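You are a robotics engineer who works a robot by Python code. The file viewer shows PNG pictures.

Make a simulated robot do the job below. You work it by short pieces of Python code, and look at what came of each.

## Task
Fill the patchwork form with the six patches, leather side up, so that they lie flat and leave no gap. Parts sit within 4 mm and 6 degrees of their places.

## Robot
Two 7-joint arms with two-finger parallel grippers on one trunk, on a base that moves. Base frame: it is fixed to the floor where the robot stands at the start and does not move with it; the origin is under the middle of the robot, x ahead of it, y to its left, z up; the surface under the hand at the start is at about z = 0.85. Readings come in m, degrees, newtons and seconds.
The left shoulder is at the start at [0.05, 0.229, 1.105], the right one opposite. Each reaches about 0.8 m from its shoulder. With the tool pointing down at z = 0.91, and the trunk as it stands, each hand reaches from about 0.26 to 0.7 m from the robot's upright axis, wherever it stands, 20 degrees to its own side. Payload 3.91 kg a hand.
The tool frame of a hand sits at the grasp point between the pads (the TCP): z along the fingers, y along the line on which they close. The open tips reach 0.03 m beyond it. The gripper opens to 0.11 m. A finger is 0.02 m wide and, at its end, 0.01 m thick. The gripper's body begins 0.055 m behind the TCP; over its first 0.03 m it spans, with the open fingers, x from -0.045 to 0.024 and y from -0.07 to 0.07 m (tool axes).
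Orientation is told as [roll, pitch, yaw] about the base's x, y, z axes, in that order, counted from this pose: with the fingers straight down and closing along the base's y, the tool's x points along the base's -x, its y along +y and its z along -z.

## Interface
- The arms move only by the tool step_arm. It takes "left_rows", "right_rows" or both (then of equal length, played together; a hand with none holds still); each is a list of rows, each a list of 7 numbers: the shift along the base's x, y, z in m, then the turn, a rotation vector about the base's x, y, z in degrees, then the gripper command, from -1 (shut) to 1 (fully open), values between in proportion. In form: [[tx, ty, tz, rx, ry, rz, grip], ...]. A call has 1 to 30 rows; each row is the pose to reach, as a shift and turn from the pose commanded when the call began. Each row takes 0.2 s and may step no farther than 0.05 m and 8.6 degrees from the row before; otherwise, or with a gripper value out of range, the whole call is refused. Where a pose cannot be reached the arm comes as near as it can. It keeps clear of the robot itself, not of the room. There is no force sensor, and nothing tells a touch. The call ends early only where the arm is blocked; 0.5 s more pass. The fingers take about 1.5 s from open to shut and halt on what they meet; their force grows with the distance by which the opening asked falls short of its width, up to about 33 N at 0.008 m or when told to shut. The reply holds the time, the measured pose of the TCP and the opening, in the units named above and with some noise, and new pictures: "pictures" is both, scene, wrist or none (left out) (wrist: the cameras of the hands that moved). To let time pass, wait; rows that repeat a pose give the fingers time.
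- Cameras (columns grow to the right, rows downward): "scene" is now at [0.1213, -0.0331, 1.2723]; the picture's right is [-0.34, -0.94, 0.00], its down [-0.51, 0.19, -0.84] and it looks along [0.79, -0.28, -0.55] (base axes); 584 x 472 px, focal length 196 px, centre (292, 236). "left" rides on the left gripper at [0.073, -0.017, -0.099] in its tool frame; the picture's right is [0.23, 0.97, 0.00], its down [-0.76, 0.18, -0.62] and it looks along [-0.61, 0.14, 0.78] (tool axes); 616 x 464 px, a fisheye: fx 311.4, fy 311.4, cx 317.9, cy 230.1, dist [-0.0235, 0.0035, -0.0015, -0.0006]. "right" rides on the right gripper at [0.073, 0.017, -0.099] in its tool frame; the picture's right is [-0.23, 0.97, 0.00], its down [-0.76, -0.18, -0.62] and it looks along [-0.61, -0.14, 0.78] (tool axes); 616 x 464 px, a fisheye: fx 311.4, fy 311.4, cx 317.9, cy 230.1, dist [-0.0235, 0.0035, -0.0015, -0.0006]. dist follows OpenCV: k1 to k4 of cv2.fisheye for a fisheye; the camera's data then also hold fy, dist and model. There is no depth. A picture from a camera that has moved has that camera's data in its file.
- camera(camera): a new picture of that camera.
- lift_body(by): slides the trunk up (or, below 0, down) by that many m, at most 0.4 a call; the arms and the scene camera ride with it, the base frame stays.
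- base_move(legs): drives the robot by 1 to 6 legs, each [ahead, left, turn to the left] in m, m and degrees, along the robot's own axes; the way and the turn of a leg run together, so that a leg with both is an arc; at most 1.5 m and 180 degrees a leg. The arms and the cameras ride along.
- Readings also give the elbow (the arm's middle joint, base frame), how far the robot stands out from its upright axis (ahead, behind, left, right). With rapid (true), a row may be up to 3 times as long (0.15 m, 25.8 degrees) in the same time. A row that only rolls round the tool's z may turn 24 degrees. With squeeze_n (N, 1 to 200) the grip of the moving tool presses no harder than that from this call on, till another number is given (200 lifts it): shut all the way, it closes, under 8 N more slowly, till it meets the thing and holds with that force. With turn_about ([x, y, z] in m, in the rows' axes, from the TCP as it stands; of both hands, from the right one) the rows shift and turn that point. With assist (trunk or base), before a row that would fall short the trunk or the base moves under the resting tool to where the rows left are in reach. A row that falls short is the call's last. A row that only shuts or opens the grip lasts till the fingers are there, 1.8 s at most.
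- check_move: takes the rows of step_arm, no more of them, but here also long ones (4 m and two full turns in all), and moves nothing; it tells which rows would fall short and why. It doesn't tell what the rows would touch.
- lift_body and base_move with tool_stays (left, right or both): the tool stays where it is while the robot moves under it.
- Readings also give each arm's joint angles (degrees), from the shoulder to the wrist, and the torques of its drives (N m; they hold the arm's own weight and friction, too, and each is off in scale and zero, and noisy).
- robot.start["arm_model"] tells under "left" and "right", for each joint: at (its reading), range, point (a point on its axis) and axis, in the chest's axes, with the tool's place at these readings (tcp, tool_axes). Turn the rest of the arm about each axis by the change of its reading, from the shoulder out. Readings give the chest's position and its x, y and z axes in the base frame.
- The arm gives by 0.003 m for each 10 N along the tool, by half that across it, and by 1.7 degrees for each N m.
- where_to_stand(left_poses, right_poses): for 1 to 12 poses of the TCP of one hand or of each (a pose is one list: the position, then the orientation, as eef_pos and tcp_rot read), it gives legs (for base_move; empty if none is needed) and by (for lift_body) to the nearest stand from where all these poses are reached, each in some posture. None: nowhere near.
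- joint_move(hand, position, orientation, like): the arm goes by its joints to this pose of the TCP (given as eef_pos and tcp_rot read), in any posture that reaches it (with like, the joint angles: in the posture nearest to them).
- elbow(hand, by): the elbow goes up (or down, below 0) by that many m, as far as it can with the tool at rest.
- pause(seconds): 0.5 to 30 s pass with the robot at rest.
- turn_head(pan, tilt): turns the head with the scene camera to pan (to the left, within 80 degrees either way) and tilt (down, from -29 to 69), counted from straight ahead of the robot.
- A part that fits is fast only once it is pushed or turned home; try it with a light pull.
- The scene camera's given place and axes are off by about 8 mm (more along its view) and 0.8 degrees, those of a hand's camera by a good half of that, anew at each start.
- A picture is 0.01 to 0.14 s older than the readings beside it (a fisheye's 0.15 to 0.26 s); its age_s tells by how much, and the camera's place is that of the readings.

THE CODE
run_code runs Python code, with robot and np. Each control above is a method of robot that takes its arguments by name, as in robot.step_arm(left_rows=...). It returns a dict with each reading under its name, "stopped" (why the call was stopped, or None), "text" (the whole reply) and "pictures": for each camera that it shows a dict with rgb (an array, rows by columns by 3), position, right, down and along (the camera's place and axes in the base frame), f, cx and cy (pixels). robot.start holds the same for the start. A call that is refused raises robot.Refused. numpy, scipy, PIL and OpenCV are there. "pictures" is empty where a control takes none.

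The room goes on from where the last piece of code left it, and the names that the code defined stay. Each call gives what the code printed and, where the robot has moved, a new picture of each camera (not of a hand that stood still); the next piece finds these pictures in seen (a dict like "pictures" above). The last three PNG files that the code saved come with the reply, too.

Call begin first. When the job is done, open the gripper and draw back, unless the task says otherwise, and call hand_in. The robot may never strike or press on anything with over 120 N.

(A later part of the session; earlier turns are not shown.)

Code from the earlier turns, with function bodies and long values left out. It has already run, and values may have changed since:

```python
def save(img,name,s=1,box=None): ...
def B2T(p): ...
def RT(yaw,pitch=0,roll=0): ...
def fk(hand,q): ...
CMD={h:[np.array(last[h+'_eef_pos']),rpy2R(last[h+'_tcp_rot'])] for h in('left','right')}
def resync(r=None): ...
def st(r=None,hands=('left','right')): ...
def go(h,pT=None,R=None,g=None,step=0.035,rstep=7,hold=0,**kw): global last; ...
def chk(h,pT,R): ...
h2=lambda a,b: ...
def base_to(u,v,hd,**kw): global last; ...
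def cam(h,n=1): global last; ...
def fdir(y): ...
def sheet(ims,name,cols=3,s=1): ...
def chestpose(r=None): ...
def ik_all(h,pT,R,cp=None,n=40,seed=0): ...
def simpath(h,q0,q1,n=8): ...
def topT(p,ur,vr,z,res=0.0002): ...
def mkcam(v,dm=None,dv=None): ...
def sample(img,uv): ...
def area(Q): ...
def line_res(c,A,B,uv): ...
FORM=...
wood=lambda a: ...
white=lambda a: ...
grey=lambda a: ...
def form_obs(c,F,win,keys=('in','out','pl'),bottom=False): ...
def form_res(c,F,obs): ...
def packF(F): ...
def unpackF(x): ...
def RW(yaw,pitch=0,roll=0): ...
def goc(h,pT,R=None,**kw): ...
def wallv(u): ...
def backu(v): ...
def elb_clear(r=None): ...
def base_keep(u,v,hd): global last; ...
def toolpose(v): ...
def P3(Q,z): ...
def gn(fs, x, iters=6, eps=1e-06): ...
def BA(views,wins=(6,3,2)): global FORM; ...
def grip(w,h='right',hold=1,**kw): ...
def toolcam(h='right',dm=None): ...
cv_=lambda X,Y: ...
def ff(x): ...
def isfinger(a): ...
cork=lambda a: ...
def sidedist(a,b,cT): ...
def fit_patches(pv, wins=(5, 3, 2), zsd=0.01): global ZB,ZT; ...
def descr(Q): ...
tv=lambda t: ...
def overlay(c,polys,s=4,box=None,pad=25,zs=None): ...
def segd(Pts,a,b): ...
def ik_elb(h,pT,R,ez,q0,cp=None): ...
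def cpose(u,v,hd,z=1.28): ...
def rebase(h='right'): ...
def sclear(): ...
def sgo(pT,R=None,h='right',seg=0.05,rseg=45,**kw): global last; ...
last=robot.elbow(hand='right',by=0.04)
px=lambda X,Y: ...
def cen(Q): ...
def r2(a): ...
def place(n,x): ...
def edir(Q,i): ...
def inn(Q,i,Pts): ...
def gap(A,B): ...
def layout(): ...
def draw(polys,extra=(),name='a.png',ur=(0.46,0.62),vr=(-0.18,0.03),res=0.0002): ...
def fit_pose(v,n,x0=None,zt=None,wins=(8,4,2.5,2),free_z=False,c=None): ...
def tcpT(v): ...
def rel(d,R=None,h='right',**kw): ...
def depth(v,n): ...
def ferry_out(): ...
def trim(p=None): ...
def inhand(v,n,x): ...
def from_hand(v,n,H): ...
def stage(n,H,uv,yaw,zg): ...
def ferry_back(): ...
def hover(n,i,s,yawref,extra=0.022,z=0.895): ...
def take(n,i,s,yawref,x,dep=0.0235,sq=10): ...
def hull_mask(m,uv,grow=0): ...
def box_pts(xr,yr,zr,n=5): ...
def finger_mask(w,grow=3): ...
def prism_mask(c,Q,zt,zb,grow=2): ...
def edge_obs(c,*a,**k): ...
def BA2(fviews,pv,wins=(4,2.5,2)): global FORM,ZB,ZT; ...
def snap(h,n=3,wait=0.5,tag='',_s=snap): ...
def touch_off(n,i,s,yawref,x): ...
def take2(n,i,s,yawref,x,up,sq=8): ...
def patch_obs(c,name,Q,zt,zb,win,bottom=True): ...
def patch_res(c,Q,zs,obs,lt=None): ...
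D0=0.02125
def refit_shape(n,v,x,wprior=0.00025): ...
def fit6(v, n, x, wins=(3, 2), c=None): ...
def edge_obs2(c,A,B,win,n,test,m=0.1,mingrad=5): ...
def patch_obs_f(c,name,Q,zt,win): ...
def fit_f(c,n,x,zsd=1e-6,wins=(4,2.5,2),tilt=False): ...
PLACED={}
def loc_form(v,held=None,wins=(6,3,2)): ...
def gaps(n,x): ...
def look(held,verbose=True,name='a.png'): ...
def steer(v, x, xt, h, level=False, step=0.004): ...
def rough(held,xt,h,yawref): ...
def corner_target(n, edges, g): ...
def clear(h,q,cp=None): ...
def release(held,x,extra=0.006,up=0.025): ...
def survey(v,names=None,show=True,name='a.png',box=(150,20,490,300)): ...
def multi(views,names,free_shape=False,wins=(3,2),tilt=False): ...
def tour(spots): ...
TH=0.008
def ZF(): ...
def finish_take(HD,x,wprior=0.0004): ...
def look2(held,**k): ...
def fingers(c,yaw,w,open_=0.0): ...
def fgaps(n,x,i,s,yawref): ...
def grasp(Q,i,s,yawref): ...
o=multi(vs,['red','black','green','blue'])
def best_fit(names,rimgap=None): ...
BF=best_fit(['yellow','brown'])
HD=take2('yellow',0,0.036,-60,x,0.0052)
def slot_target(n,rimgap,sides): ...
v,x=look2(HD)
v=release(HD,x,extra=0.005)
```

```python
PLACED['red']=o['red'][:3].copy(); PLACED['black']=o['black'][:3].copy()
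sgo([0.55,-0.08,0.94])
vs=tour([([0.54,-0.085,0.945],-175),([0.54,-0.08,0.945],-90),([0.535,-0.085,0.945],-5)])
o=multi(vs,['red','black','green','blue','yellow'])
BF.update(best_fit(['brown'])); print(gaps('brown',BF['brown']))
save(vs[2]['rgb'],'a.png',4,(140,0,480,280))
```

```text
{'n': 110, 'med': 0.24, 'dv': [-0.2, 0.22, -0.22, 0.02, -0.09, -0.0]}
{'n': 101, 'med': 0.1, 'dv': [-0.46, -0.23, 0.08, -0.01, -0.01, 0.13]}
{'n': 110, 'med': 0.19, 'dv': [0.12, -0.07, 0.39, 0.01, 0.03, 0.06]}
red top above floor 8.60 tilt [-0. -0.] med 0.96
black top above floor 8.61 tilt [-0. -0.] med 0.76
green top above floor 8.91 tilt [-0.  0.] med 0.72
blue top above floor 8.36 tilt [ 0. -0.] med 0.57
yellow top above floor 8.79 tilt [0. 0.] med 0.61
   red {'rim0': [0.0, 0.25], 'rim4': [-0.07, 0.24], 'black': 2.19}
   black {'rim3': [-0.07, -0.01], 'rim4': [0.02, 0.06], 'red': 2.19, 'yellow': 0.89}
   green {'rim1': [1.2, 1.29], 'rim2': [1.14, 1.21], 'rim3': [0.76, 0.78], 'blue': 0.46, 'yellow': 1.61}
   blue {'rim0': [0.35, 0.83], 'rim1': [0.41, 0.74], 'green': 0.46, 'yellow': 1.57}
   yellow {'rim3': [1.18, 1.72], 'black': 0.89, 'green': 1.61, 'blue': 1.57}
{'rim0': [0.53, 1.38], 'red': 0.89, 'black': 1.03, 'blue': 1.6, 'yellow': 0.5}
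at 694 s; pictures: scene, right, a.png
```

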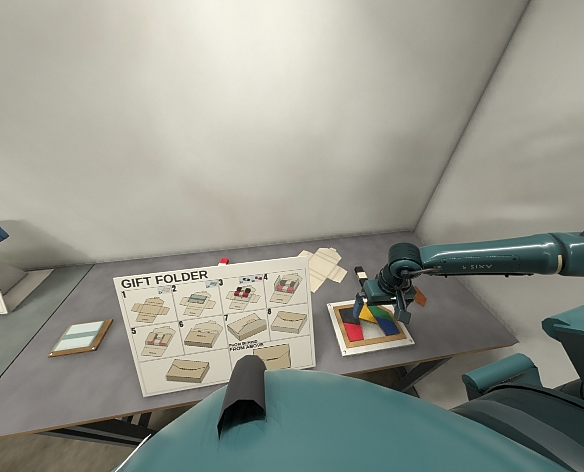

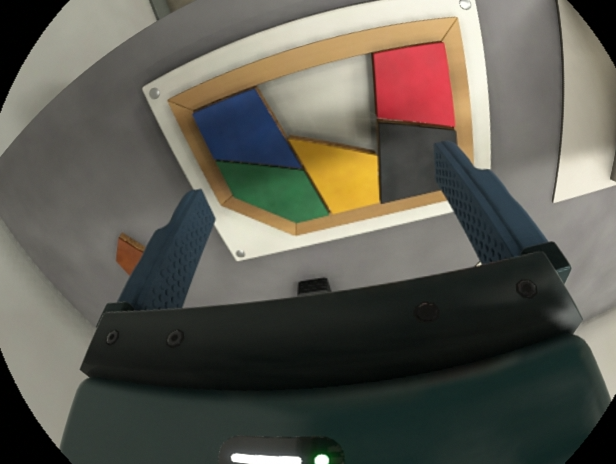

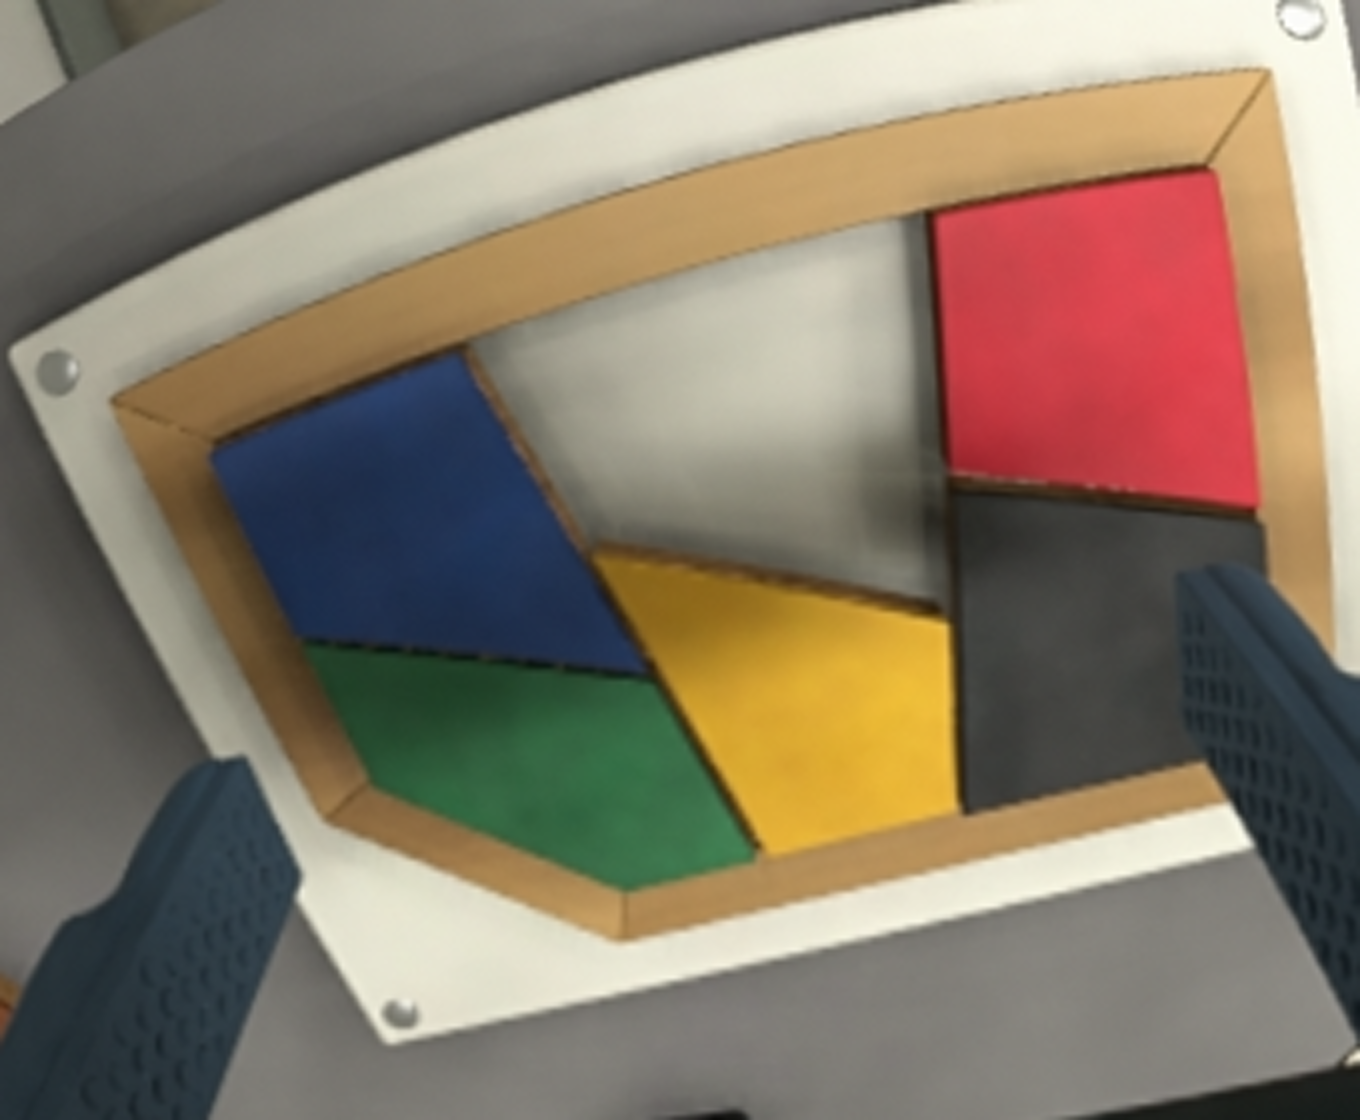

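```python
Qy=place('yellow',PLACED['yellow']); e=Qy[0]-Qy[3]; e/=np.linalg.norm(e); nin=np.array([-e[1],e[0]]); yawp=np.degrees(np.arctan2(nin[1],nin[0]))
mid=Qy[3]+e*0.026; cp_=mid-nin*0.0135; print(yawp,cp_)
blk=np.array([cp_+nin*a+e*b for a,b in((-.011,-.012),(.0102,-.012),(.0102,.012),(-.011,.012))]); blk=blk if area(blk)>0 else blk[::-1]
print({m:round(gap(blk,place(m,y))*1000,1) for m,y in PLACED.items()},inn(FORM['in'],0,blk).min())
def probe(names=('yellow',),show=True):
    v=snap('right',tag='probe'); li=loc_form(v); c=mkcam(v); t=B2T(c['t']); print('tcp',t[:2].round(4),'tips %.2f'%((t[2]-D0-TH-FORM['zp'])*1e3),li['n'],li['med'],last['right_joint torques'][:4]); out={}
    for n in names:
        x,i=fit_f(c,n,np.r_[PLACED[n],FORM['zp']+0.0087],wins=(3,2)); print('  ',n,((x[:3]-PLACED[n])*[1e3,1e3,57.3]).round(2),i['n'],i['med'],gaps(n,x)); out[n]=x[:3]
    if show: save(overlay(c,[(FORM['in'],FORM['zr'])]+[(place(m,out.get(m,y)),FORM['zp']+0.0087) for m,y in PLACED.items()],s=4,box=(150,20,490,300)),'a.png')
    return v,t,out
ZT0=FORM['zp']+D0+TH
sgo([*cp_,0.92],RT(yawp),g=-0.97); v,t,_=probe(); CMD['right']=[mkcam(v)['t'],mkcam(v)['Rt']]
go('right',[*cp_,ZT0+0.011],RT(yawp),step=0.01); v,t,_=probe()
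rel([*(cp_-t[:2]),ZT0+0.0025-t[2]],step=0.004); v,t,out=probe()
```

```text
-28.197076358362583 [ 0.52764158 -0.07059256]
{'red': np.float64(6.7), 'black': np.float64(8.7), 'green': np.float64(22.4), 'blue': np.float64(16.7), 'yellow': np.float64(3.3)} 0.022120798325019838
tcp [ 0.5272 -0.072 ] tips 29.16 108 0.22 [6.7, 0.93, 4.15, 2.46]
   yellow [ 0.03  0.05 -0.05] [(0, 20), (1, 13), (2, 13), (3, 10)] 0.16 {'rim3': [1.15, 1.67], 'black': 0.85, 'green': 1.66, 'blue': 1.64}
tcp [ 0.5275 -0.071 ] tips 10.75 104 0.26 [7.0, 1.26, 3.99, 2.59]
   yellow [ 0.09 -0.12 -0.18] [(0, 12), (3, 4)] 0.16 {'rim3': [1.13, 1.57], 'black': 1.06, 'green': 1.52, 'blue': 1.55}
tcp [ 0.5275 -0.0706] tips 3.01 116 0.27 [7.09, 1.37, 3.95, 2.53]
   yellow [ 0.14  0.09 -0.11] [(1, 9), (2, 13)] 0.11 {'rim3': [1.07, 1.55], 'black': 0.82, 'green': 1.71, 'blue': 1.71}
at 703 s; pictures: scene, right, a.png
```

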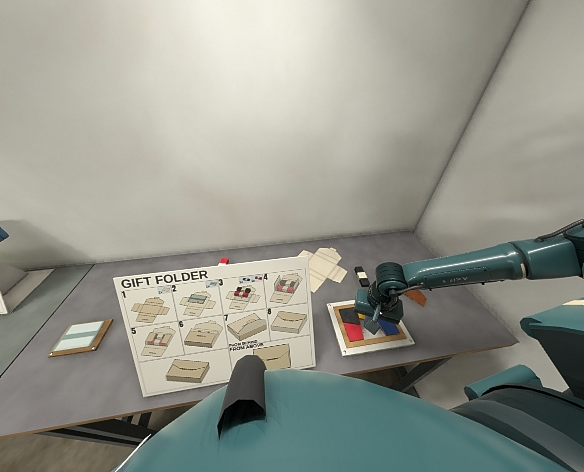

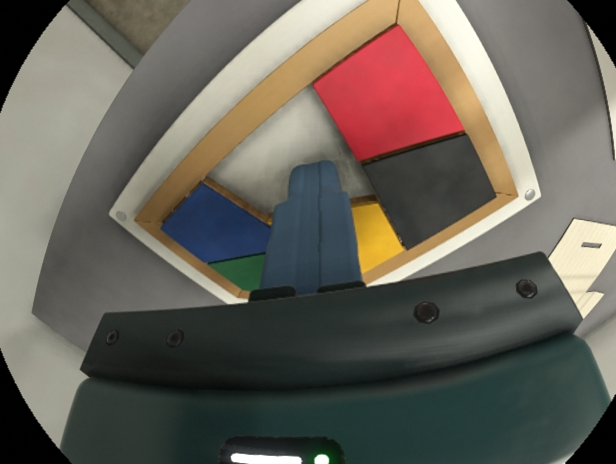

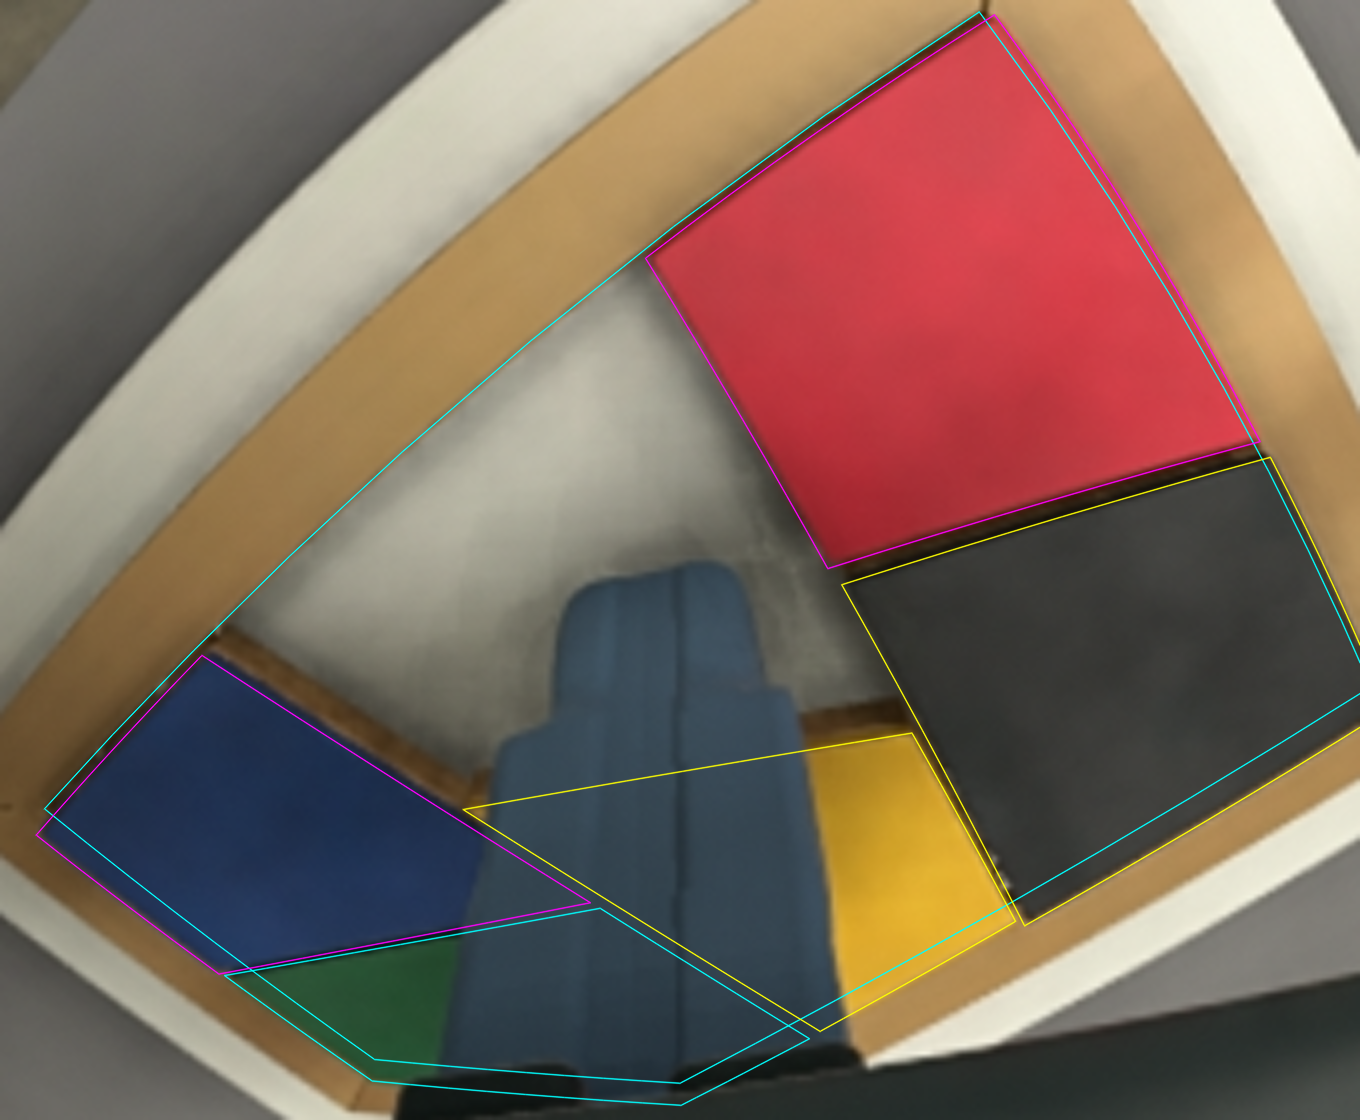

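```python
rel([0.0042,0,-0.0005],step=0.002); v,t,out=probe()
for k in range(5):
    if max(gaps('yellow',out['yellow'])['rim3'])<0.45: break
    rel([0.0007,0,0]); v,t,out=probe()
```

```text
tcp [ 0.5317 -0.0707] tips 2.32 115 0.25 [7.16, 1.4, 4.02, 2.46]
   yellow [ 0.42 -0.1   0.29] [(1, 8), (2, 13)] 0.11 {'rim3': [0.69, 1.4], 'black': 0.8, 'green': 1.37, 'blue': 1.22}
tcp [ 0.5317 -0.0708] tips 2.34 114 0.26 [7.22, 1.12, 3.99, 2.52]
   yellow [ 0.42 -0.09  0.35] [(1, 8), (2, 13)] 0.07 {'rim3': [0.67, 1.42], 'black': 0.77, 'green': 1.35, 'blue': 1.18}
tcp [ 0.5334 -0.0703] tips 2.33 114 0.28 [7.31, 1.33, 4.05, 2.43]
   yellow [ 1.17 -0.36  0.23] [(1, 7), (2, 13)] 0.05 {'rim3': [-0.05, 0.63], 'black': 0.95, 'green': 1.0, 'blue': 0.88}
tcp [ 0.5337 -0.0703] tips 2.30 113 0.27 [8.01, 1.1, 4.6, 1.85]
   yellow [ 1.44 -0.67 -0.64] [(1, 7), (2, 13)] 0.1 {'rim3': [-0.12, 0.06], 'black': 1.54, 'green': 0.9, 'blue': 0.98}
at 709 s; pictures: scene, right, a.png
```

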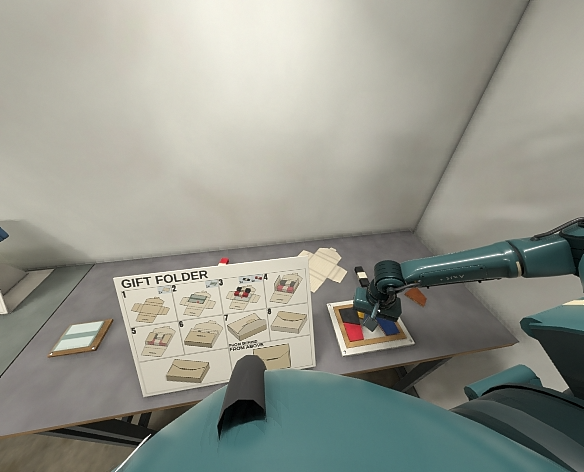

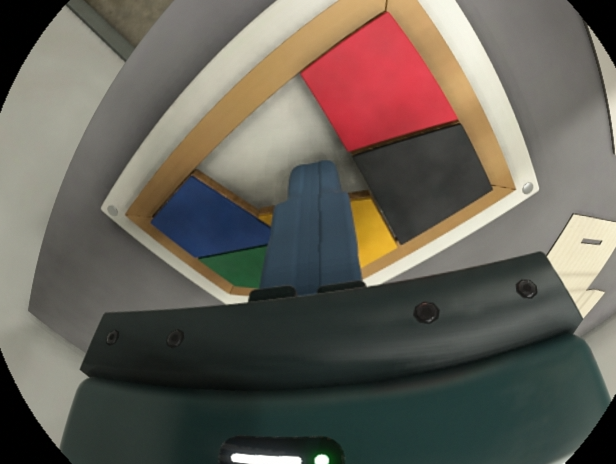

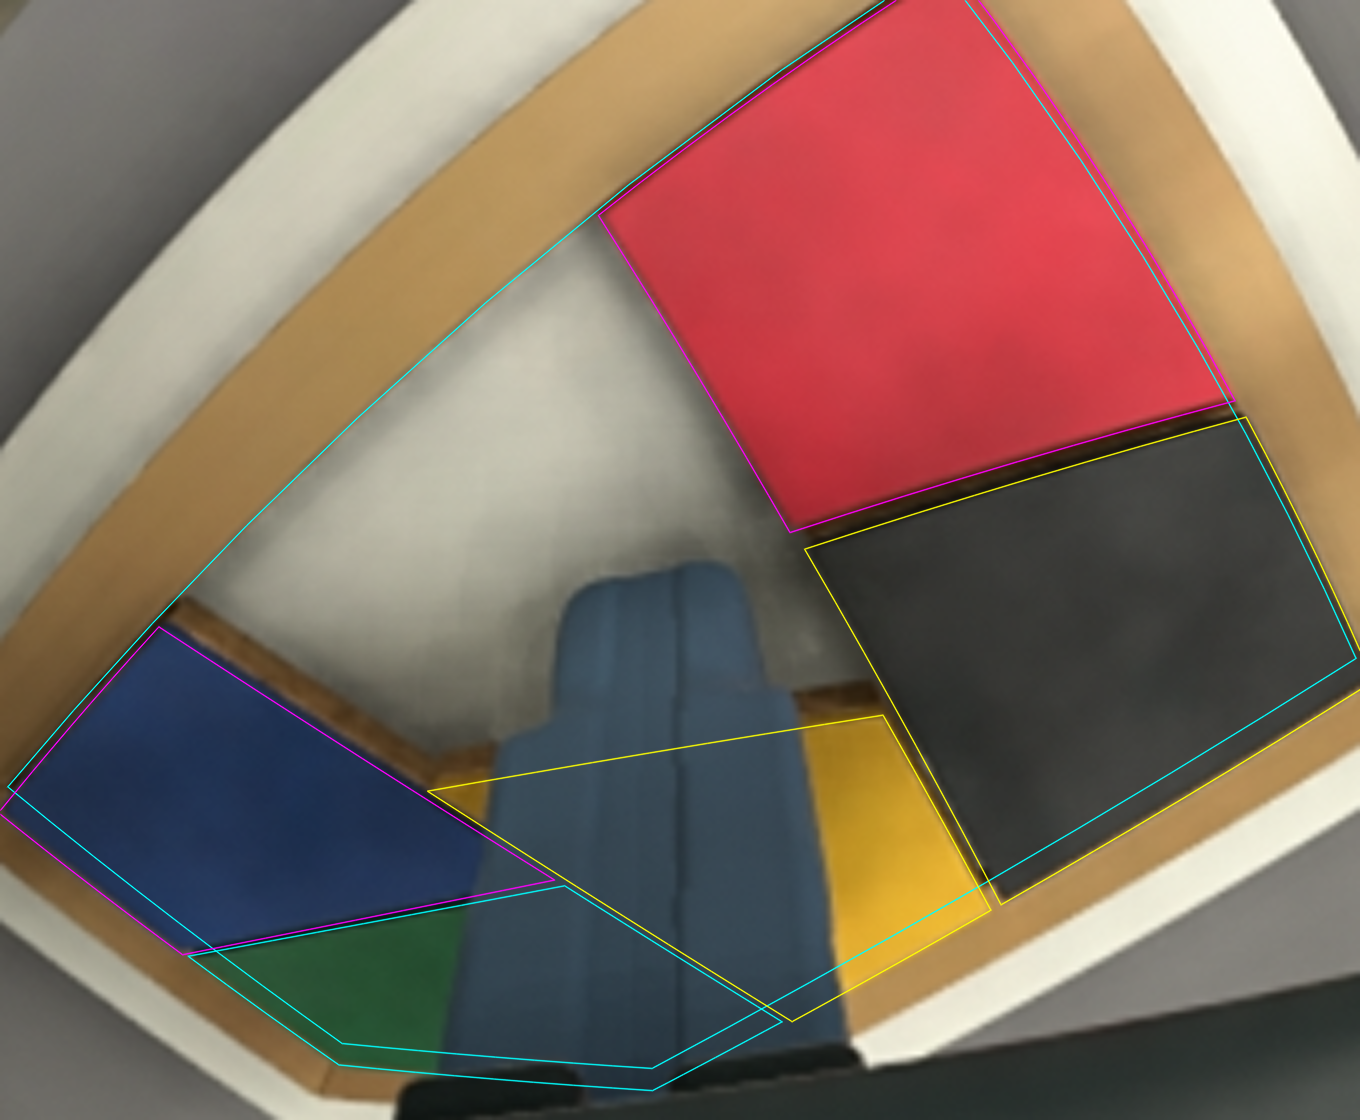

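```python
PLACED['yellow']=out['yellow'].copy()
rel([-0.005,0,0],step=0.002)
for k in range(4):
    rel([0,0,-0.0011]); v,t,_=probe((),show=False)
rel([0,0,0.012],step=0.004); sgo([0.53,-0.075,0.94])
vs=tour([([0.535,-0.085,0.945],-5),([0.54,-0.08,0.945],-90),([0.54,-0.085,0.945],-175)])
o=multi(vs,['red','black','green','blue','yellow'])
BF.update(best_fit(['brown'])); print(gaps('brown',BF['brown']))
sgo([0.60,-0.25,0.945],RT(-176)); p,x=hover('brown',3,0.032,-176)
```

```text
tcp [ 0.529  -0.0709] tips 1.07 113 0.29 [7.22, 1.39, 3.94, 2.47]
tcp [ 0.5291 -0.0709] tips 0.30 113 0.26 [6.82, 1.24, 3.75, 2.61]
tcp [ 0.5291 -0.0709] tips 0.31 113 0.28 [6.44, 0.99, 3.49, 2.42]
tcp [ 0.5291 -0.0709] tips 0.30 113 0.27 [5.93, 0.89, 3.1, 2.18]
{'n': 108, 'med': 0.18, 'dv': [0.32, -0.79, 0.12, -0.01, 0.0, 0.07]}
{'n': 104, 'med': 0.1, 'dv': [-1.4, 0.35, 0.3, -0.04, -0.03, -0.0]}
{'n': 109, 'med': 0.24, 'dv': [-0.47, 0.18, -0.48, -0.01, -0.1, -0.03]}
red top above floor 8.45 tilt [-0. -0.] med 0.93
black top above floor 8.42 tilt [-0. -0.] med 0.91
green top above floor 8.79 tilt [-0.  0.] med 0.99
blue top above floor 8.27 tilt [ 0. -0.] med 0.75
yellow top above floor 8.58 tilt [0. 0.] med 0.47
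   red {'rim0': [-0.16, 0.14], 'rim4': [-0.15, 0.22], 'black': 2.23}
   black {'rim3': [-0.03, -0.01], 'rim4': [-0.09, -0.08], 'red': 2.23, 'yellow': 1.67}
   green {'rim1': [1.1, 1.18], 'rim2': [1.06, 1.15], 'rim3': [0.77, 0.8], 'blue': 0.46, 'yellow': 1.0}
   blue {'rim0': [0.24, 0.85], 'rim1': [0.29, 0.73], 'green': 0.46, 'yellow': 0.89}
   yellow {'rim3': [-0.07, 0.15], 'black': 1.67, 'green': 1.0, 'blue': 0.89}
{'rim0': [1.29, 1.66], 'red': 1.27, 'black': 1.67, 'blue': 1.32, 'yellow': 1.28}
[ 0.61272894 -0.27861564] -176.24349355213747 0.05782063823375385
[ 6.48408511e-05 -2.46712166e-04 -4.22391396e-03  2.05257811e-10] {'n': [(1, 20), (2, 13), (3, 20)], 'med': 0.21, 'sd': [0.06, 0.03, 1.87, 0.0]}
[ 6.00719008e-01 -2.84859796e-01  4.13513066e-04  8.58234956e-01] {'n': [(1, 20), (2, 13), (3, 20)], 'med': 0.21, 'sd': [0.3, 0.03, 1.79, 0.3]} [ 0.61284113 -0.27846831  0.89476785]
right T [ 0.6127 -0.2791  0.8943] rpyT [   0.     0.  -176.6] w 0.0796 elbT [ 0.365 -0.321  1.251] q [74.5, 77.5, -108.3, 84.4, -90.2, 56.5, 10.3]
chestT [0.18  0.193 1.278] hdgT 6.0 t 736.7
sign 0.3055594020089527
at 737 s; pictures: scene, right, a.png
```

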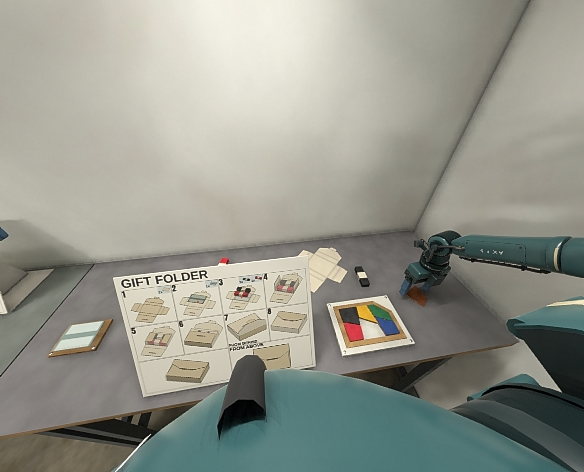

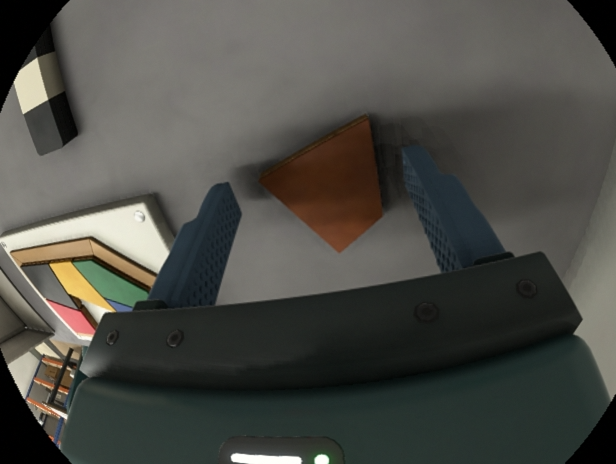

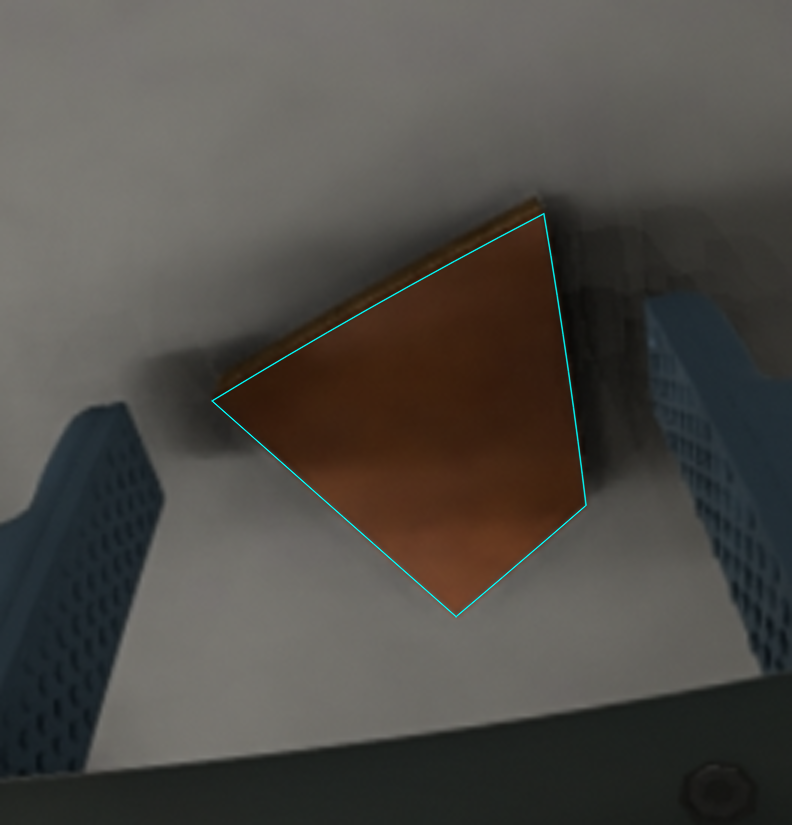

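```python
_po=patch_obs
def patch_obs(c,name,Q,zt,zb,win,bottom=True): return _po(c,name,Q,zt,zb,win,bottom or name=='brown')
x,i=fit_pose(p,'brown',free_z=True); print(x,i)
HD=take2('brown',3,0.032,-176,x,0.0056); finish_take(HD,x,0.0003)
```

```text
[ 0.60142853 -0.28480945  0.00226903  0.85891735] {'n': [(0, 20), (1, 20), (2, 13), (3, 20)], 'med': 0.27, 'sd': [0.12, 0.03, 1.55, 0.15]}
cmd 0.8845 read 0.8852 depth 0.0257 [7.4, 3.73, 4.64, 0.32]
cmd 0.8832 read 0.8836 depth 0.0245 [7.37, 3.53, 4.55, 0.28]
cmd 0.8819 read 0.8831 depth 0.0234 [7.36, 3.55, 4.53, 0.3]
cmd 0.8806 read 0.8814 depth 0.0219 [7.42, 3.61, 4.56, 0.26]
cmd 0.8793 read 0.8796 depth 0.0212 [7.08, 2.88, 4.18, 0.3]
cmd 0.8780 read 0.8795 depth 0.0212 [6.12, 2.09, 3.56, 0.33]
up 5.4 off [-0.62  0.08] 0.04
width 0.0577 expected 0.0578 up 0.005177506944832544 {'n': [(0, 18), (1, 20), (2, 13), (3, 7)], 'med': 0.3, 'sd': [0.14, 0.04, 1.8, 0.16]} moved [ 0.06 -0.04 -1.37  0.15]
after lift 0.0577 [-0.55 -0.04 -2.25 -0.57] {'n': [(0, 16), (1, 20), (2, 13), (3, 7)], 'med': 0.26, 'sd': [0.16, 0.03, 1.82, 0.17]}
brown old ('L', array([61.2, 63.9, 34.8, 54.9]), 'ang@v', array([ 71. ,  80.7,  80.6, 127.8]), 'area', 2683)
brown new ('L', array([61. , 64. , 34.7, 55. ]), 'ang@v', array([ 71. ,  80.8,  80.3, 127.9]), 'area', 2681)
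DT 0.021071669676630655
pre up 5.39 0.18 [(0, 18), (1, 20), (2, 13), (3, 20)] tilt [ 0.08 -0.17] [0.29 0.4 ] 0.16 tooltilt [-9.0000e-02 -7.0000e-02 -1.7611e+02]
p up 5.27 0.19 [(0, 18), (1, 20), (2, 13), (3, 7)] tilt [ 0.03 -0.17] [0.29 0.41] 0.16 tooltilt [-9.0000e-02 -7.0000e-02 -1.7611e+02]
p2 up 5.53 0.2 [(0, 13), (1, 20), (2, 13), (3, 7)] tilt [-0.04  0.22] [0.29 0.41] 0.2 tooltilt [-7.0000e-02 -2.0000e-02 -1.7614e+02]
[[ 22.1  28.9  26.6]
 [  2.4 -28.8  26.6]
 [-54.1   1.3  26.6]
 [-32.9  28.8  26.6]]
at 753 s; pictures: scene, right, a.png
```

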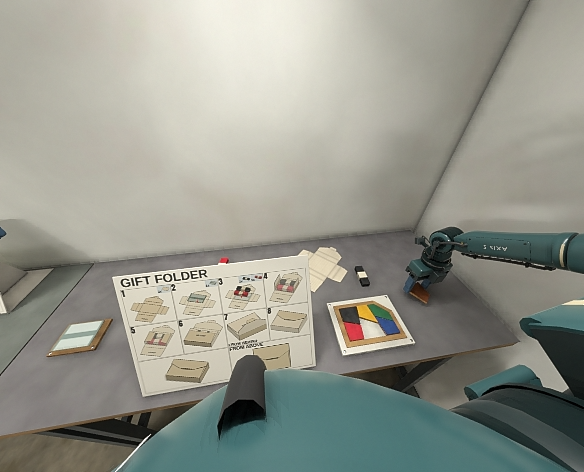

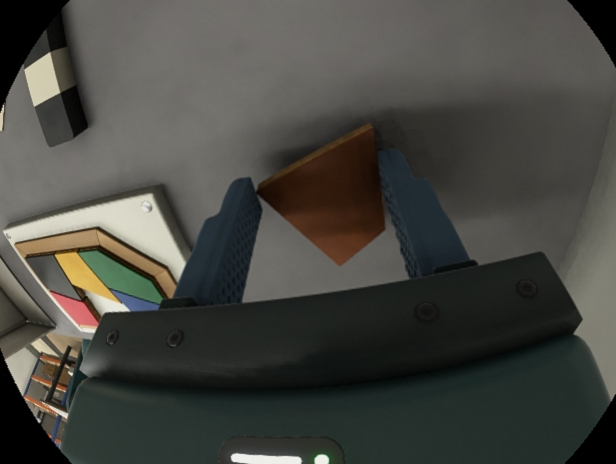

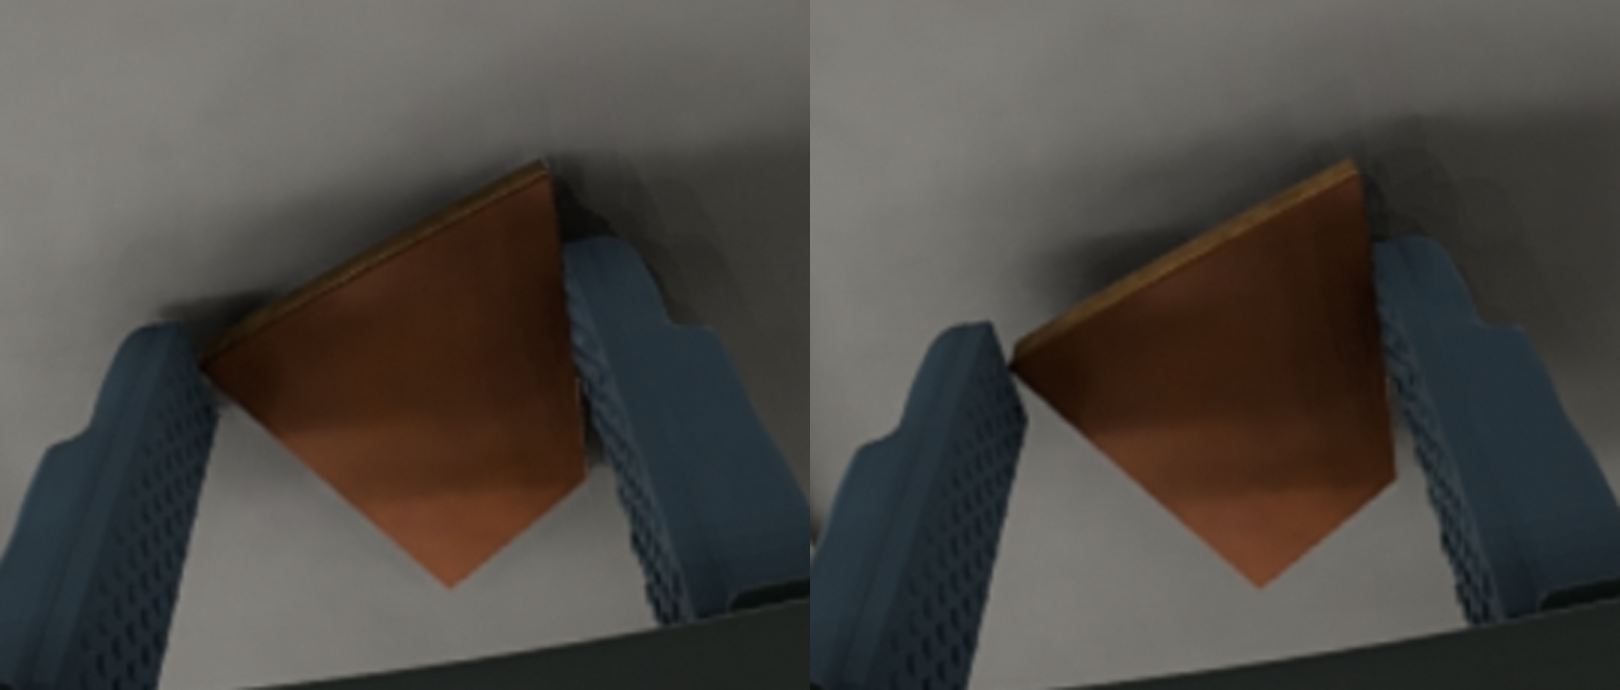

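```python
BF.update(best_fit(['brown'])); XT=BF['brown'].copy(); XA=XT+[-0.002,0,0]; print(gaps('brown',XT),gaps('brown',XA))
sgo([0.61,-0.275,0.925]); sgo([0.56,-0.17,0.925],RT(-140))
t,y2=rough(HD,XA,0.015,-120); sgo([*t[:2],0.925],RT(y2)); sgo(t); st(hands=['right']); print(sclear())
v,x=look2(HD); steer(v,x,XA,0.011); v,x=look2(HD)
```

```text
{'rim0': [1.38, 1.61], 'red': 1.25, 'black': 1.67, 'blue': 1.28, 'yellow': 1.37} {'rim0': [-0.62, -0.39], 'red': 1.59, 'black': 2.02, 'blue': 1.6, 'yellow': 3.12}
rough [ 0.51408522 -0.05981536  0.91250897] -118.64434576924884
right T [ 0.5133 -0.0587  0.911 ] rpyT [  -0.3    0.  -118.4] w 0.0577 elbT [ 0.402 -0.301  1.243] q [77.5, 69.6, -114.8, 125.3, -116.7, 63.9, 7.4]
chestT [0.18  0.193 1.277] hdgT 6.0 t 760.2
0.06729703879875064
form {'n': 80, 'med': 0.08, 'dv': [-0.6, -0.08, -0.29, -0.05, -0.03, 0.04]} | patch {'n': [(0, 18), (1, 20), (2, 13), (3, 7)], 'med': 0.64, 'sd': [0.04, 0.06, 2.2, 0.0]} slip [-0.46 -0.02  0.29] dzfree 1.02 
  bottom 14.40 tips 19.86 above floor {'rim0': [-2.63, -1.79], 'red': 0.71, 'black': 0.96, 'blue': 2.72, 'yellow': 4.96} tilt [-2.0000e-01 -6.0000e-02 -1.1839e+02] w 0.0577
  by in-hand model {'rim0': [-2.02, -1.51], 'red': 0.68, 'black': 1.02, 'blue': 2.81, 'yellow': 4.66}
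form {'n': 86, 'med': 0.08, 'dv': [0.05, -0.03, 0.43, -0.03, -0.03, -0.0]} | patch {'n': [(0, 18), (1, 20), (2, 13), (3, 9)], 'med': 0.51, 'sd': [0.04, 0.05, 2.05, 0.0]} slip [-0.12  0.02  0.42] dzfree 0.28 
  bottom 11.06 tips 16.51 above floor {'rim0': [-0.09, 0.36], 'red': 1.89, 'black': 2.24, 'blue': 1.02, 'yellow': 2.29} tilt [-1.7000e-01 -7.0000e-02 -1.1886e+02] w 0.0577
  by in-hand model {'rim0': [0.22, 0.24], 'red': 1.96, 'black': 2.47, 'blue': 1.0, 'yellow': 2.11}
at 763 s; pictures: scene, right, a.png
```

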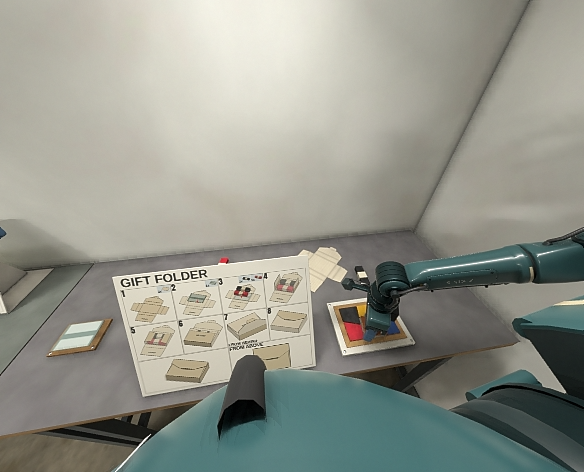

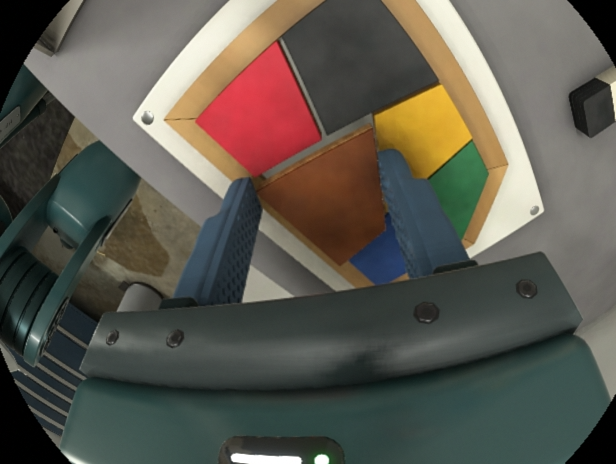

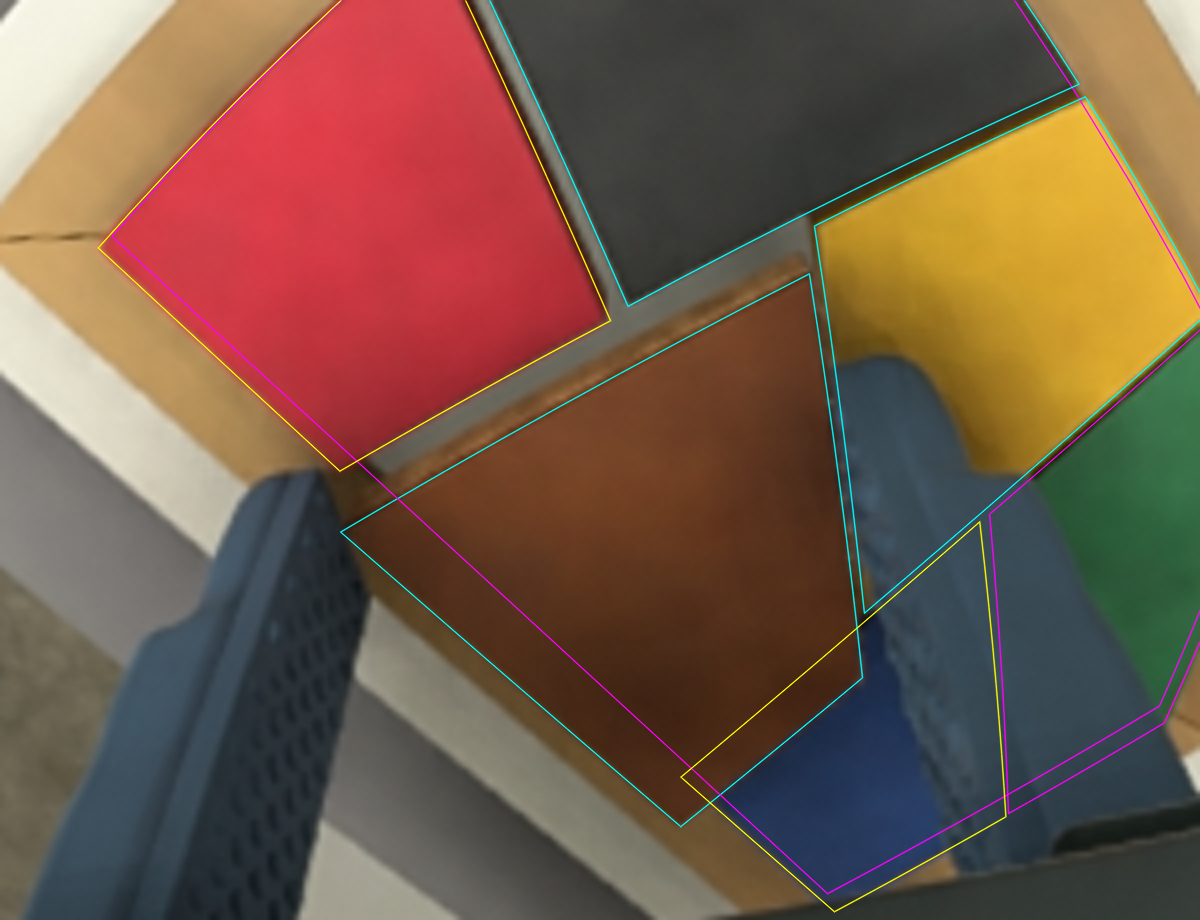

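```python
XA2=XT+[-0.0013,0.0001,0]
steer(v,x,XA2,0.0062); v,x=look2(HD); print(last['right_joint torques'])
steer(v,x,XT,0.0047); v,x=look2(HD); print(last['right_joint torques'])
```

```text
form {'n': 85, 'med': 0.09, 'dv': [-0.22, -0.92, -0.03, -0.02, -0.03, 0.01]} | patch {'n': [(0, 20), (1, 20), (2, 13), (3, 8)], 'med': 0.59, 'sd': [0.04, 0.05, 2.15, 0.0]} slip [-0.09 -0.04  0.32] dzfree 0.61 
  bottom 5.78 tips 11.23 above floor {'rim0': [-0.1, 0.21], 'red': 1.94, 'black': 2.33, 'blue': 1.06, 'yellow': 2.39} tilt [-1.4000e-01 -6.0000e-02 -1.1888e+02] w 0.0577
  by in-hand model {'rim0': [0.11, 0.15], 'red': 1.94, 'black': 2.46, 'blue': 1.05, 'yellow': 2.21}
[6.87, 1.99, 3.97, 2.72, -0.03, 0.05, 0.04]
form {'n': 85, 'med': 0.09, 'dv': [-0.31, -0.6, 0.18, -0.01, -0.03, 0.02]} | patch {'n': [(0, 20), (1, 20), (2, 13), (3, 7)], 'med': 0.56, 'sd': [0.04, 0.05, 1.95, 0.0]} slip [-0.17 -0.    0.38] dzfree -0.00 
  bottom 4.79 tips 10.24 above floor {'rim0': [0.83, 1.76], 'red': 0.92, 'black': 1.09, 'blue': 1.33, 'yellow': 1.48} tilt [-1.400e-01 -7.000e-02 -1.184e+02] w 0.0577
  by in-hand model {'rim0': [1.2, 1.7], 'red': 0.95, 'black': 1.27, 'blue': 1.5, 'yellow': 1.46}
[6.94, 1.68, 3.99, 2.72, -0.01, 0.07, 0.04]
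at 766 s; pictures: scene, right, a.png
```

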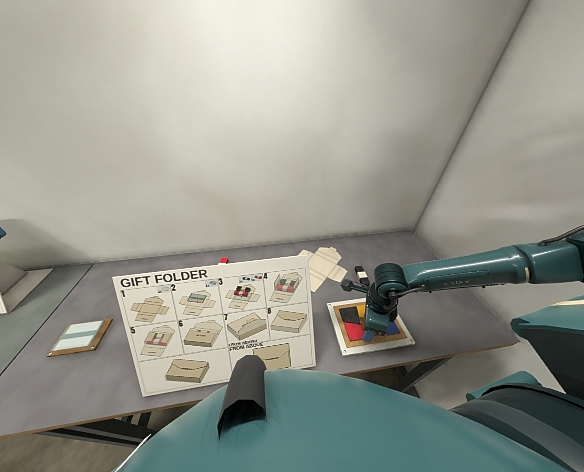

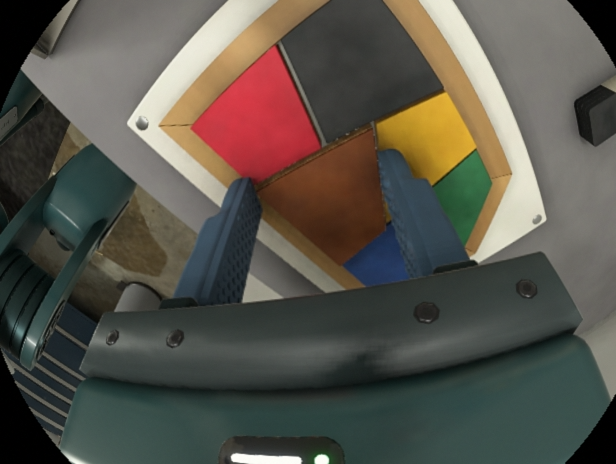

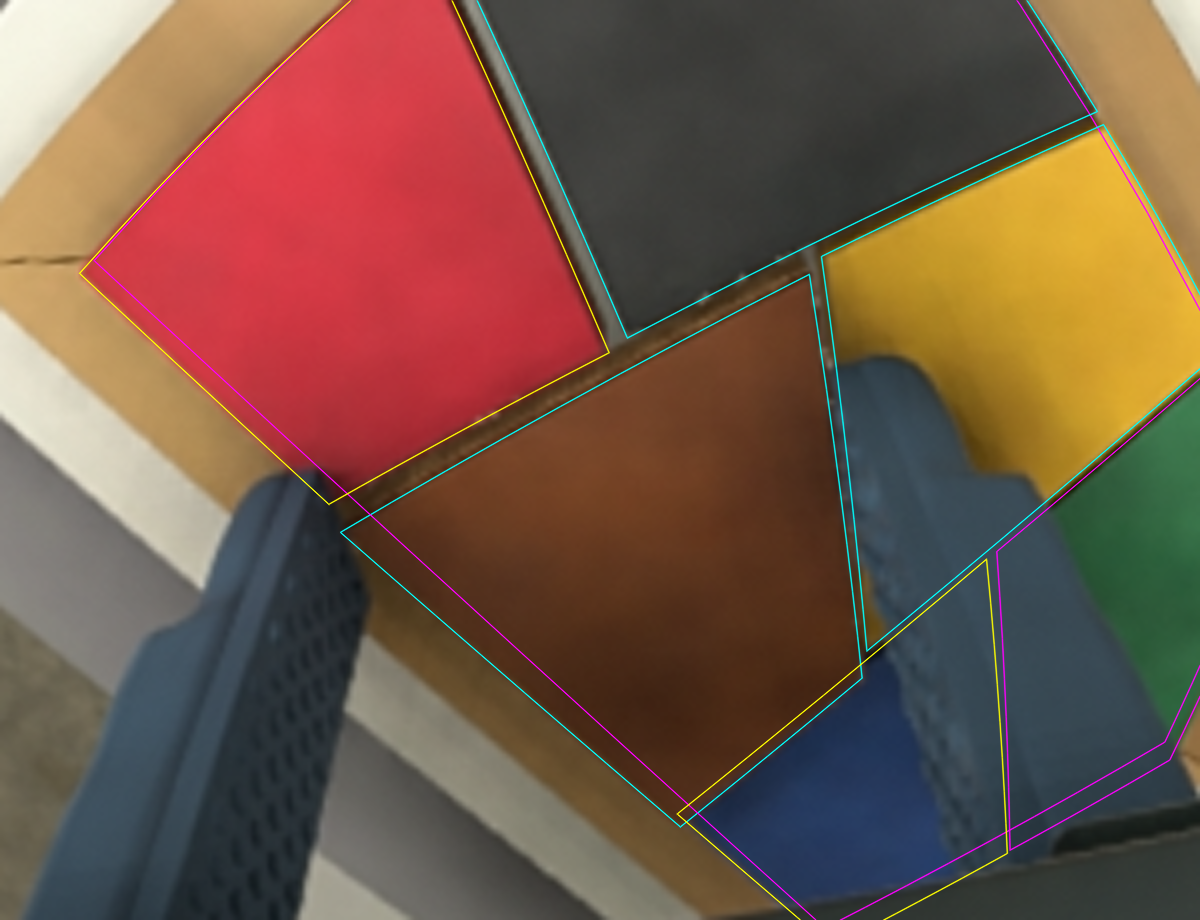

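```python
steer(v,x,x[:3]+[0.0004,-0.0001,0],0.0042); v,x=look2(HD); print(last['right_joint torques'])
if min(gaps('brown',x)['rim0'])>0.7:
    keep={k:y.copy() for k,y in PLACED.items()}
    v=release(HD,x,extra=0.005); PLACED.update(keep)
    save(v['rgb'],'b.png',3,(100,0,560,320))
```

```text
form {'n': 85, 'med': 0.09, 'dv': [-0.3, -0.54, 0.1, -0.01, -0.03, 0.02]} | patch {'n': [(0, 20), (1, 20), (2, 13), (3, 7)], 'med': 0.59, 'sd': [0.04, 0.05, 1.98, 0.0]} slip [-0.17 -0.02  0.36] dzfree -0.02 
  bottom 4.78 tips 10.23 above floor {'rim0': [0.84, 1.74], 'red': 0.89, 'black': 1.07, 'blue': 1.38, 'yellow': 1.51} tilt [-1.400e-01 -7.000e-02 -1.184e+02] w 0.0577
  by in-hand model {'rim0': [1.2, 1.69], 'red': 0.9, 'black': 1.22, 'blue': 1.55, 'yellow': 1.49}
[6.84, 1.72, 3.97, 2.75, -0.01, 0.06, 0.03]
form {'n': 83, 'med': 0.1, 'dv': [-0.28, -0.57, 0.14, -0.0, -0.03, 0.02]}
brown moved [-0.24 -0.57  0.13] [(0, 5), (1, 20), (2, 13), (3, 20)] 0.91 dz -0.73 tilt [ 0.9 -0.8]
   brown {'rim0': [0.9, 1.54], 'red': 1.48, 'black': 1.75, 'blue': 0.97, 'yellow': 1.39}
form {'n': 97, 'med': 0.08, 'dv': [-0.23, 0.03, 0.44, -0.05, -0.03, 0.04]}
red moved [-0.08 -0.28  0.09] [(0, 3), (1, 20), (2, 20), (3, 16)] 0.79 dz -0.72 tilt [ 1.4 -0.4]
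black moved [ 0.11  0.32 -0.03] [(0, 20), (1, 20), (2, 16), (3, 10)] 0.64 dz -0.56 tilt [0.3 0.3]
green moved [ 0.14 -0.3  -0.75] [(0, 9), (1, 12), (4, 12)] 0.58 dz -1.34 tilt [-1.   1.2]
blue moved [ 0.14 -0.5  -0.8 ] [(0, 15), (1, 16), (2, 10)] 0.33 dz -0.40 tilt [-0.7  0.6]
yellow moved [-0.08 -0.29  0.05] [(0, 10), (1, 13), (2, 12), (3, 20)] 0.24 dz -0.68 tilt [-0.1 -0.1]
brown moved [ 0.12 -0.03 -0.13] [(0, 7), (1, 20), (2, 13), (3, 16)] 0.55 dz -0.96 tilt [ 1.1 -0.8]
   red {'rim0': [-0.2, 0.02], 'rim4': [0.17, 0.46], 'black': 2.27, 'brown': 1.25}
   black {'rim3': [-0.15, -0.1], 'rim4': [-0.42, -0.39], 'red': 2.27, 'yellow': 2.27, 'brown': 2.18}
   green {'rim1': [0.95, 1.25], 'rim2': [0.44, 1.15], 'rim3': [0.25, 0.59], 'blue': 0.09, 'yellow': 0.95}
   blue {'rim0': [0.61, 0.65], 'rim1': [0.09, 0.12], 'green': 0.09, 'yellow': 1.5, 'brown': 1.22}
   yellow {'rim3': [-0.01, 0.24], 'black': 2.27, 'green': 0.95, 'blue': 1.5, 'brown': 1.41}
   brown {'rim0': [1.09, 1.58], 'red': 1.25, 'black': 2.18, 'blue': 1.22, 'yellow': 1.41}
at 772 s; pictures: scene, right, a.png, b.png
```

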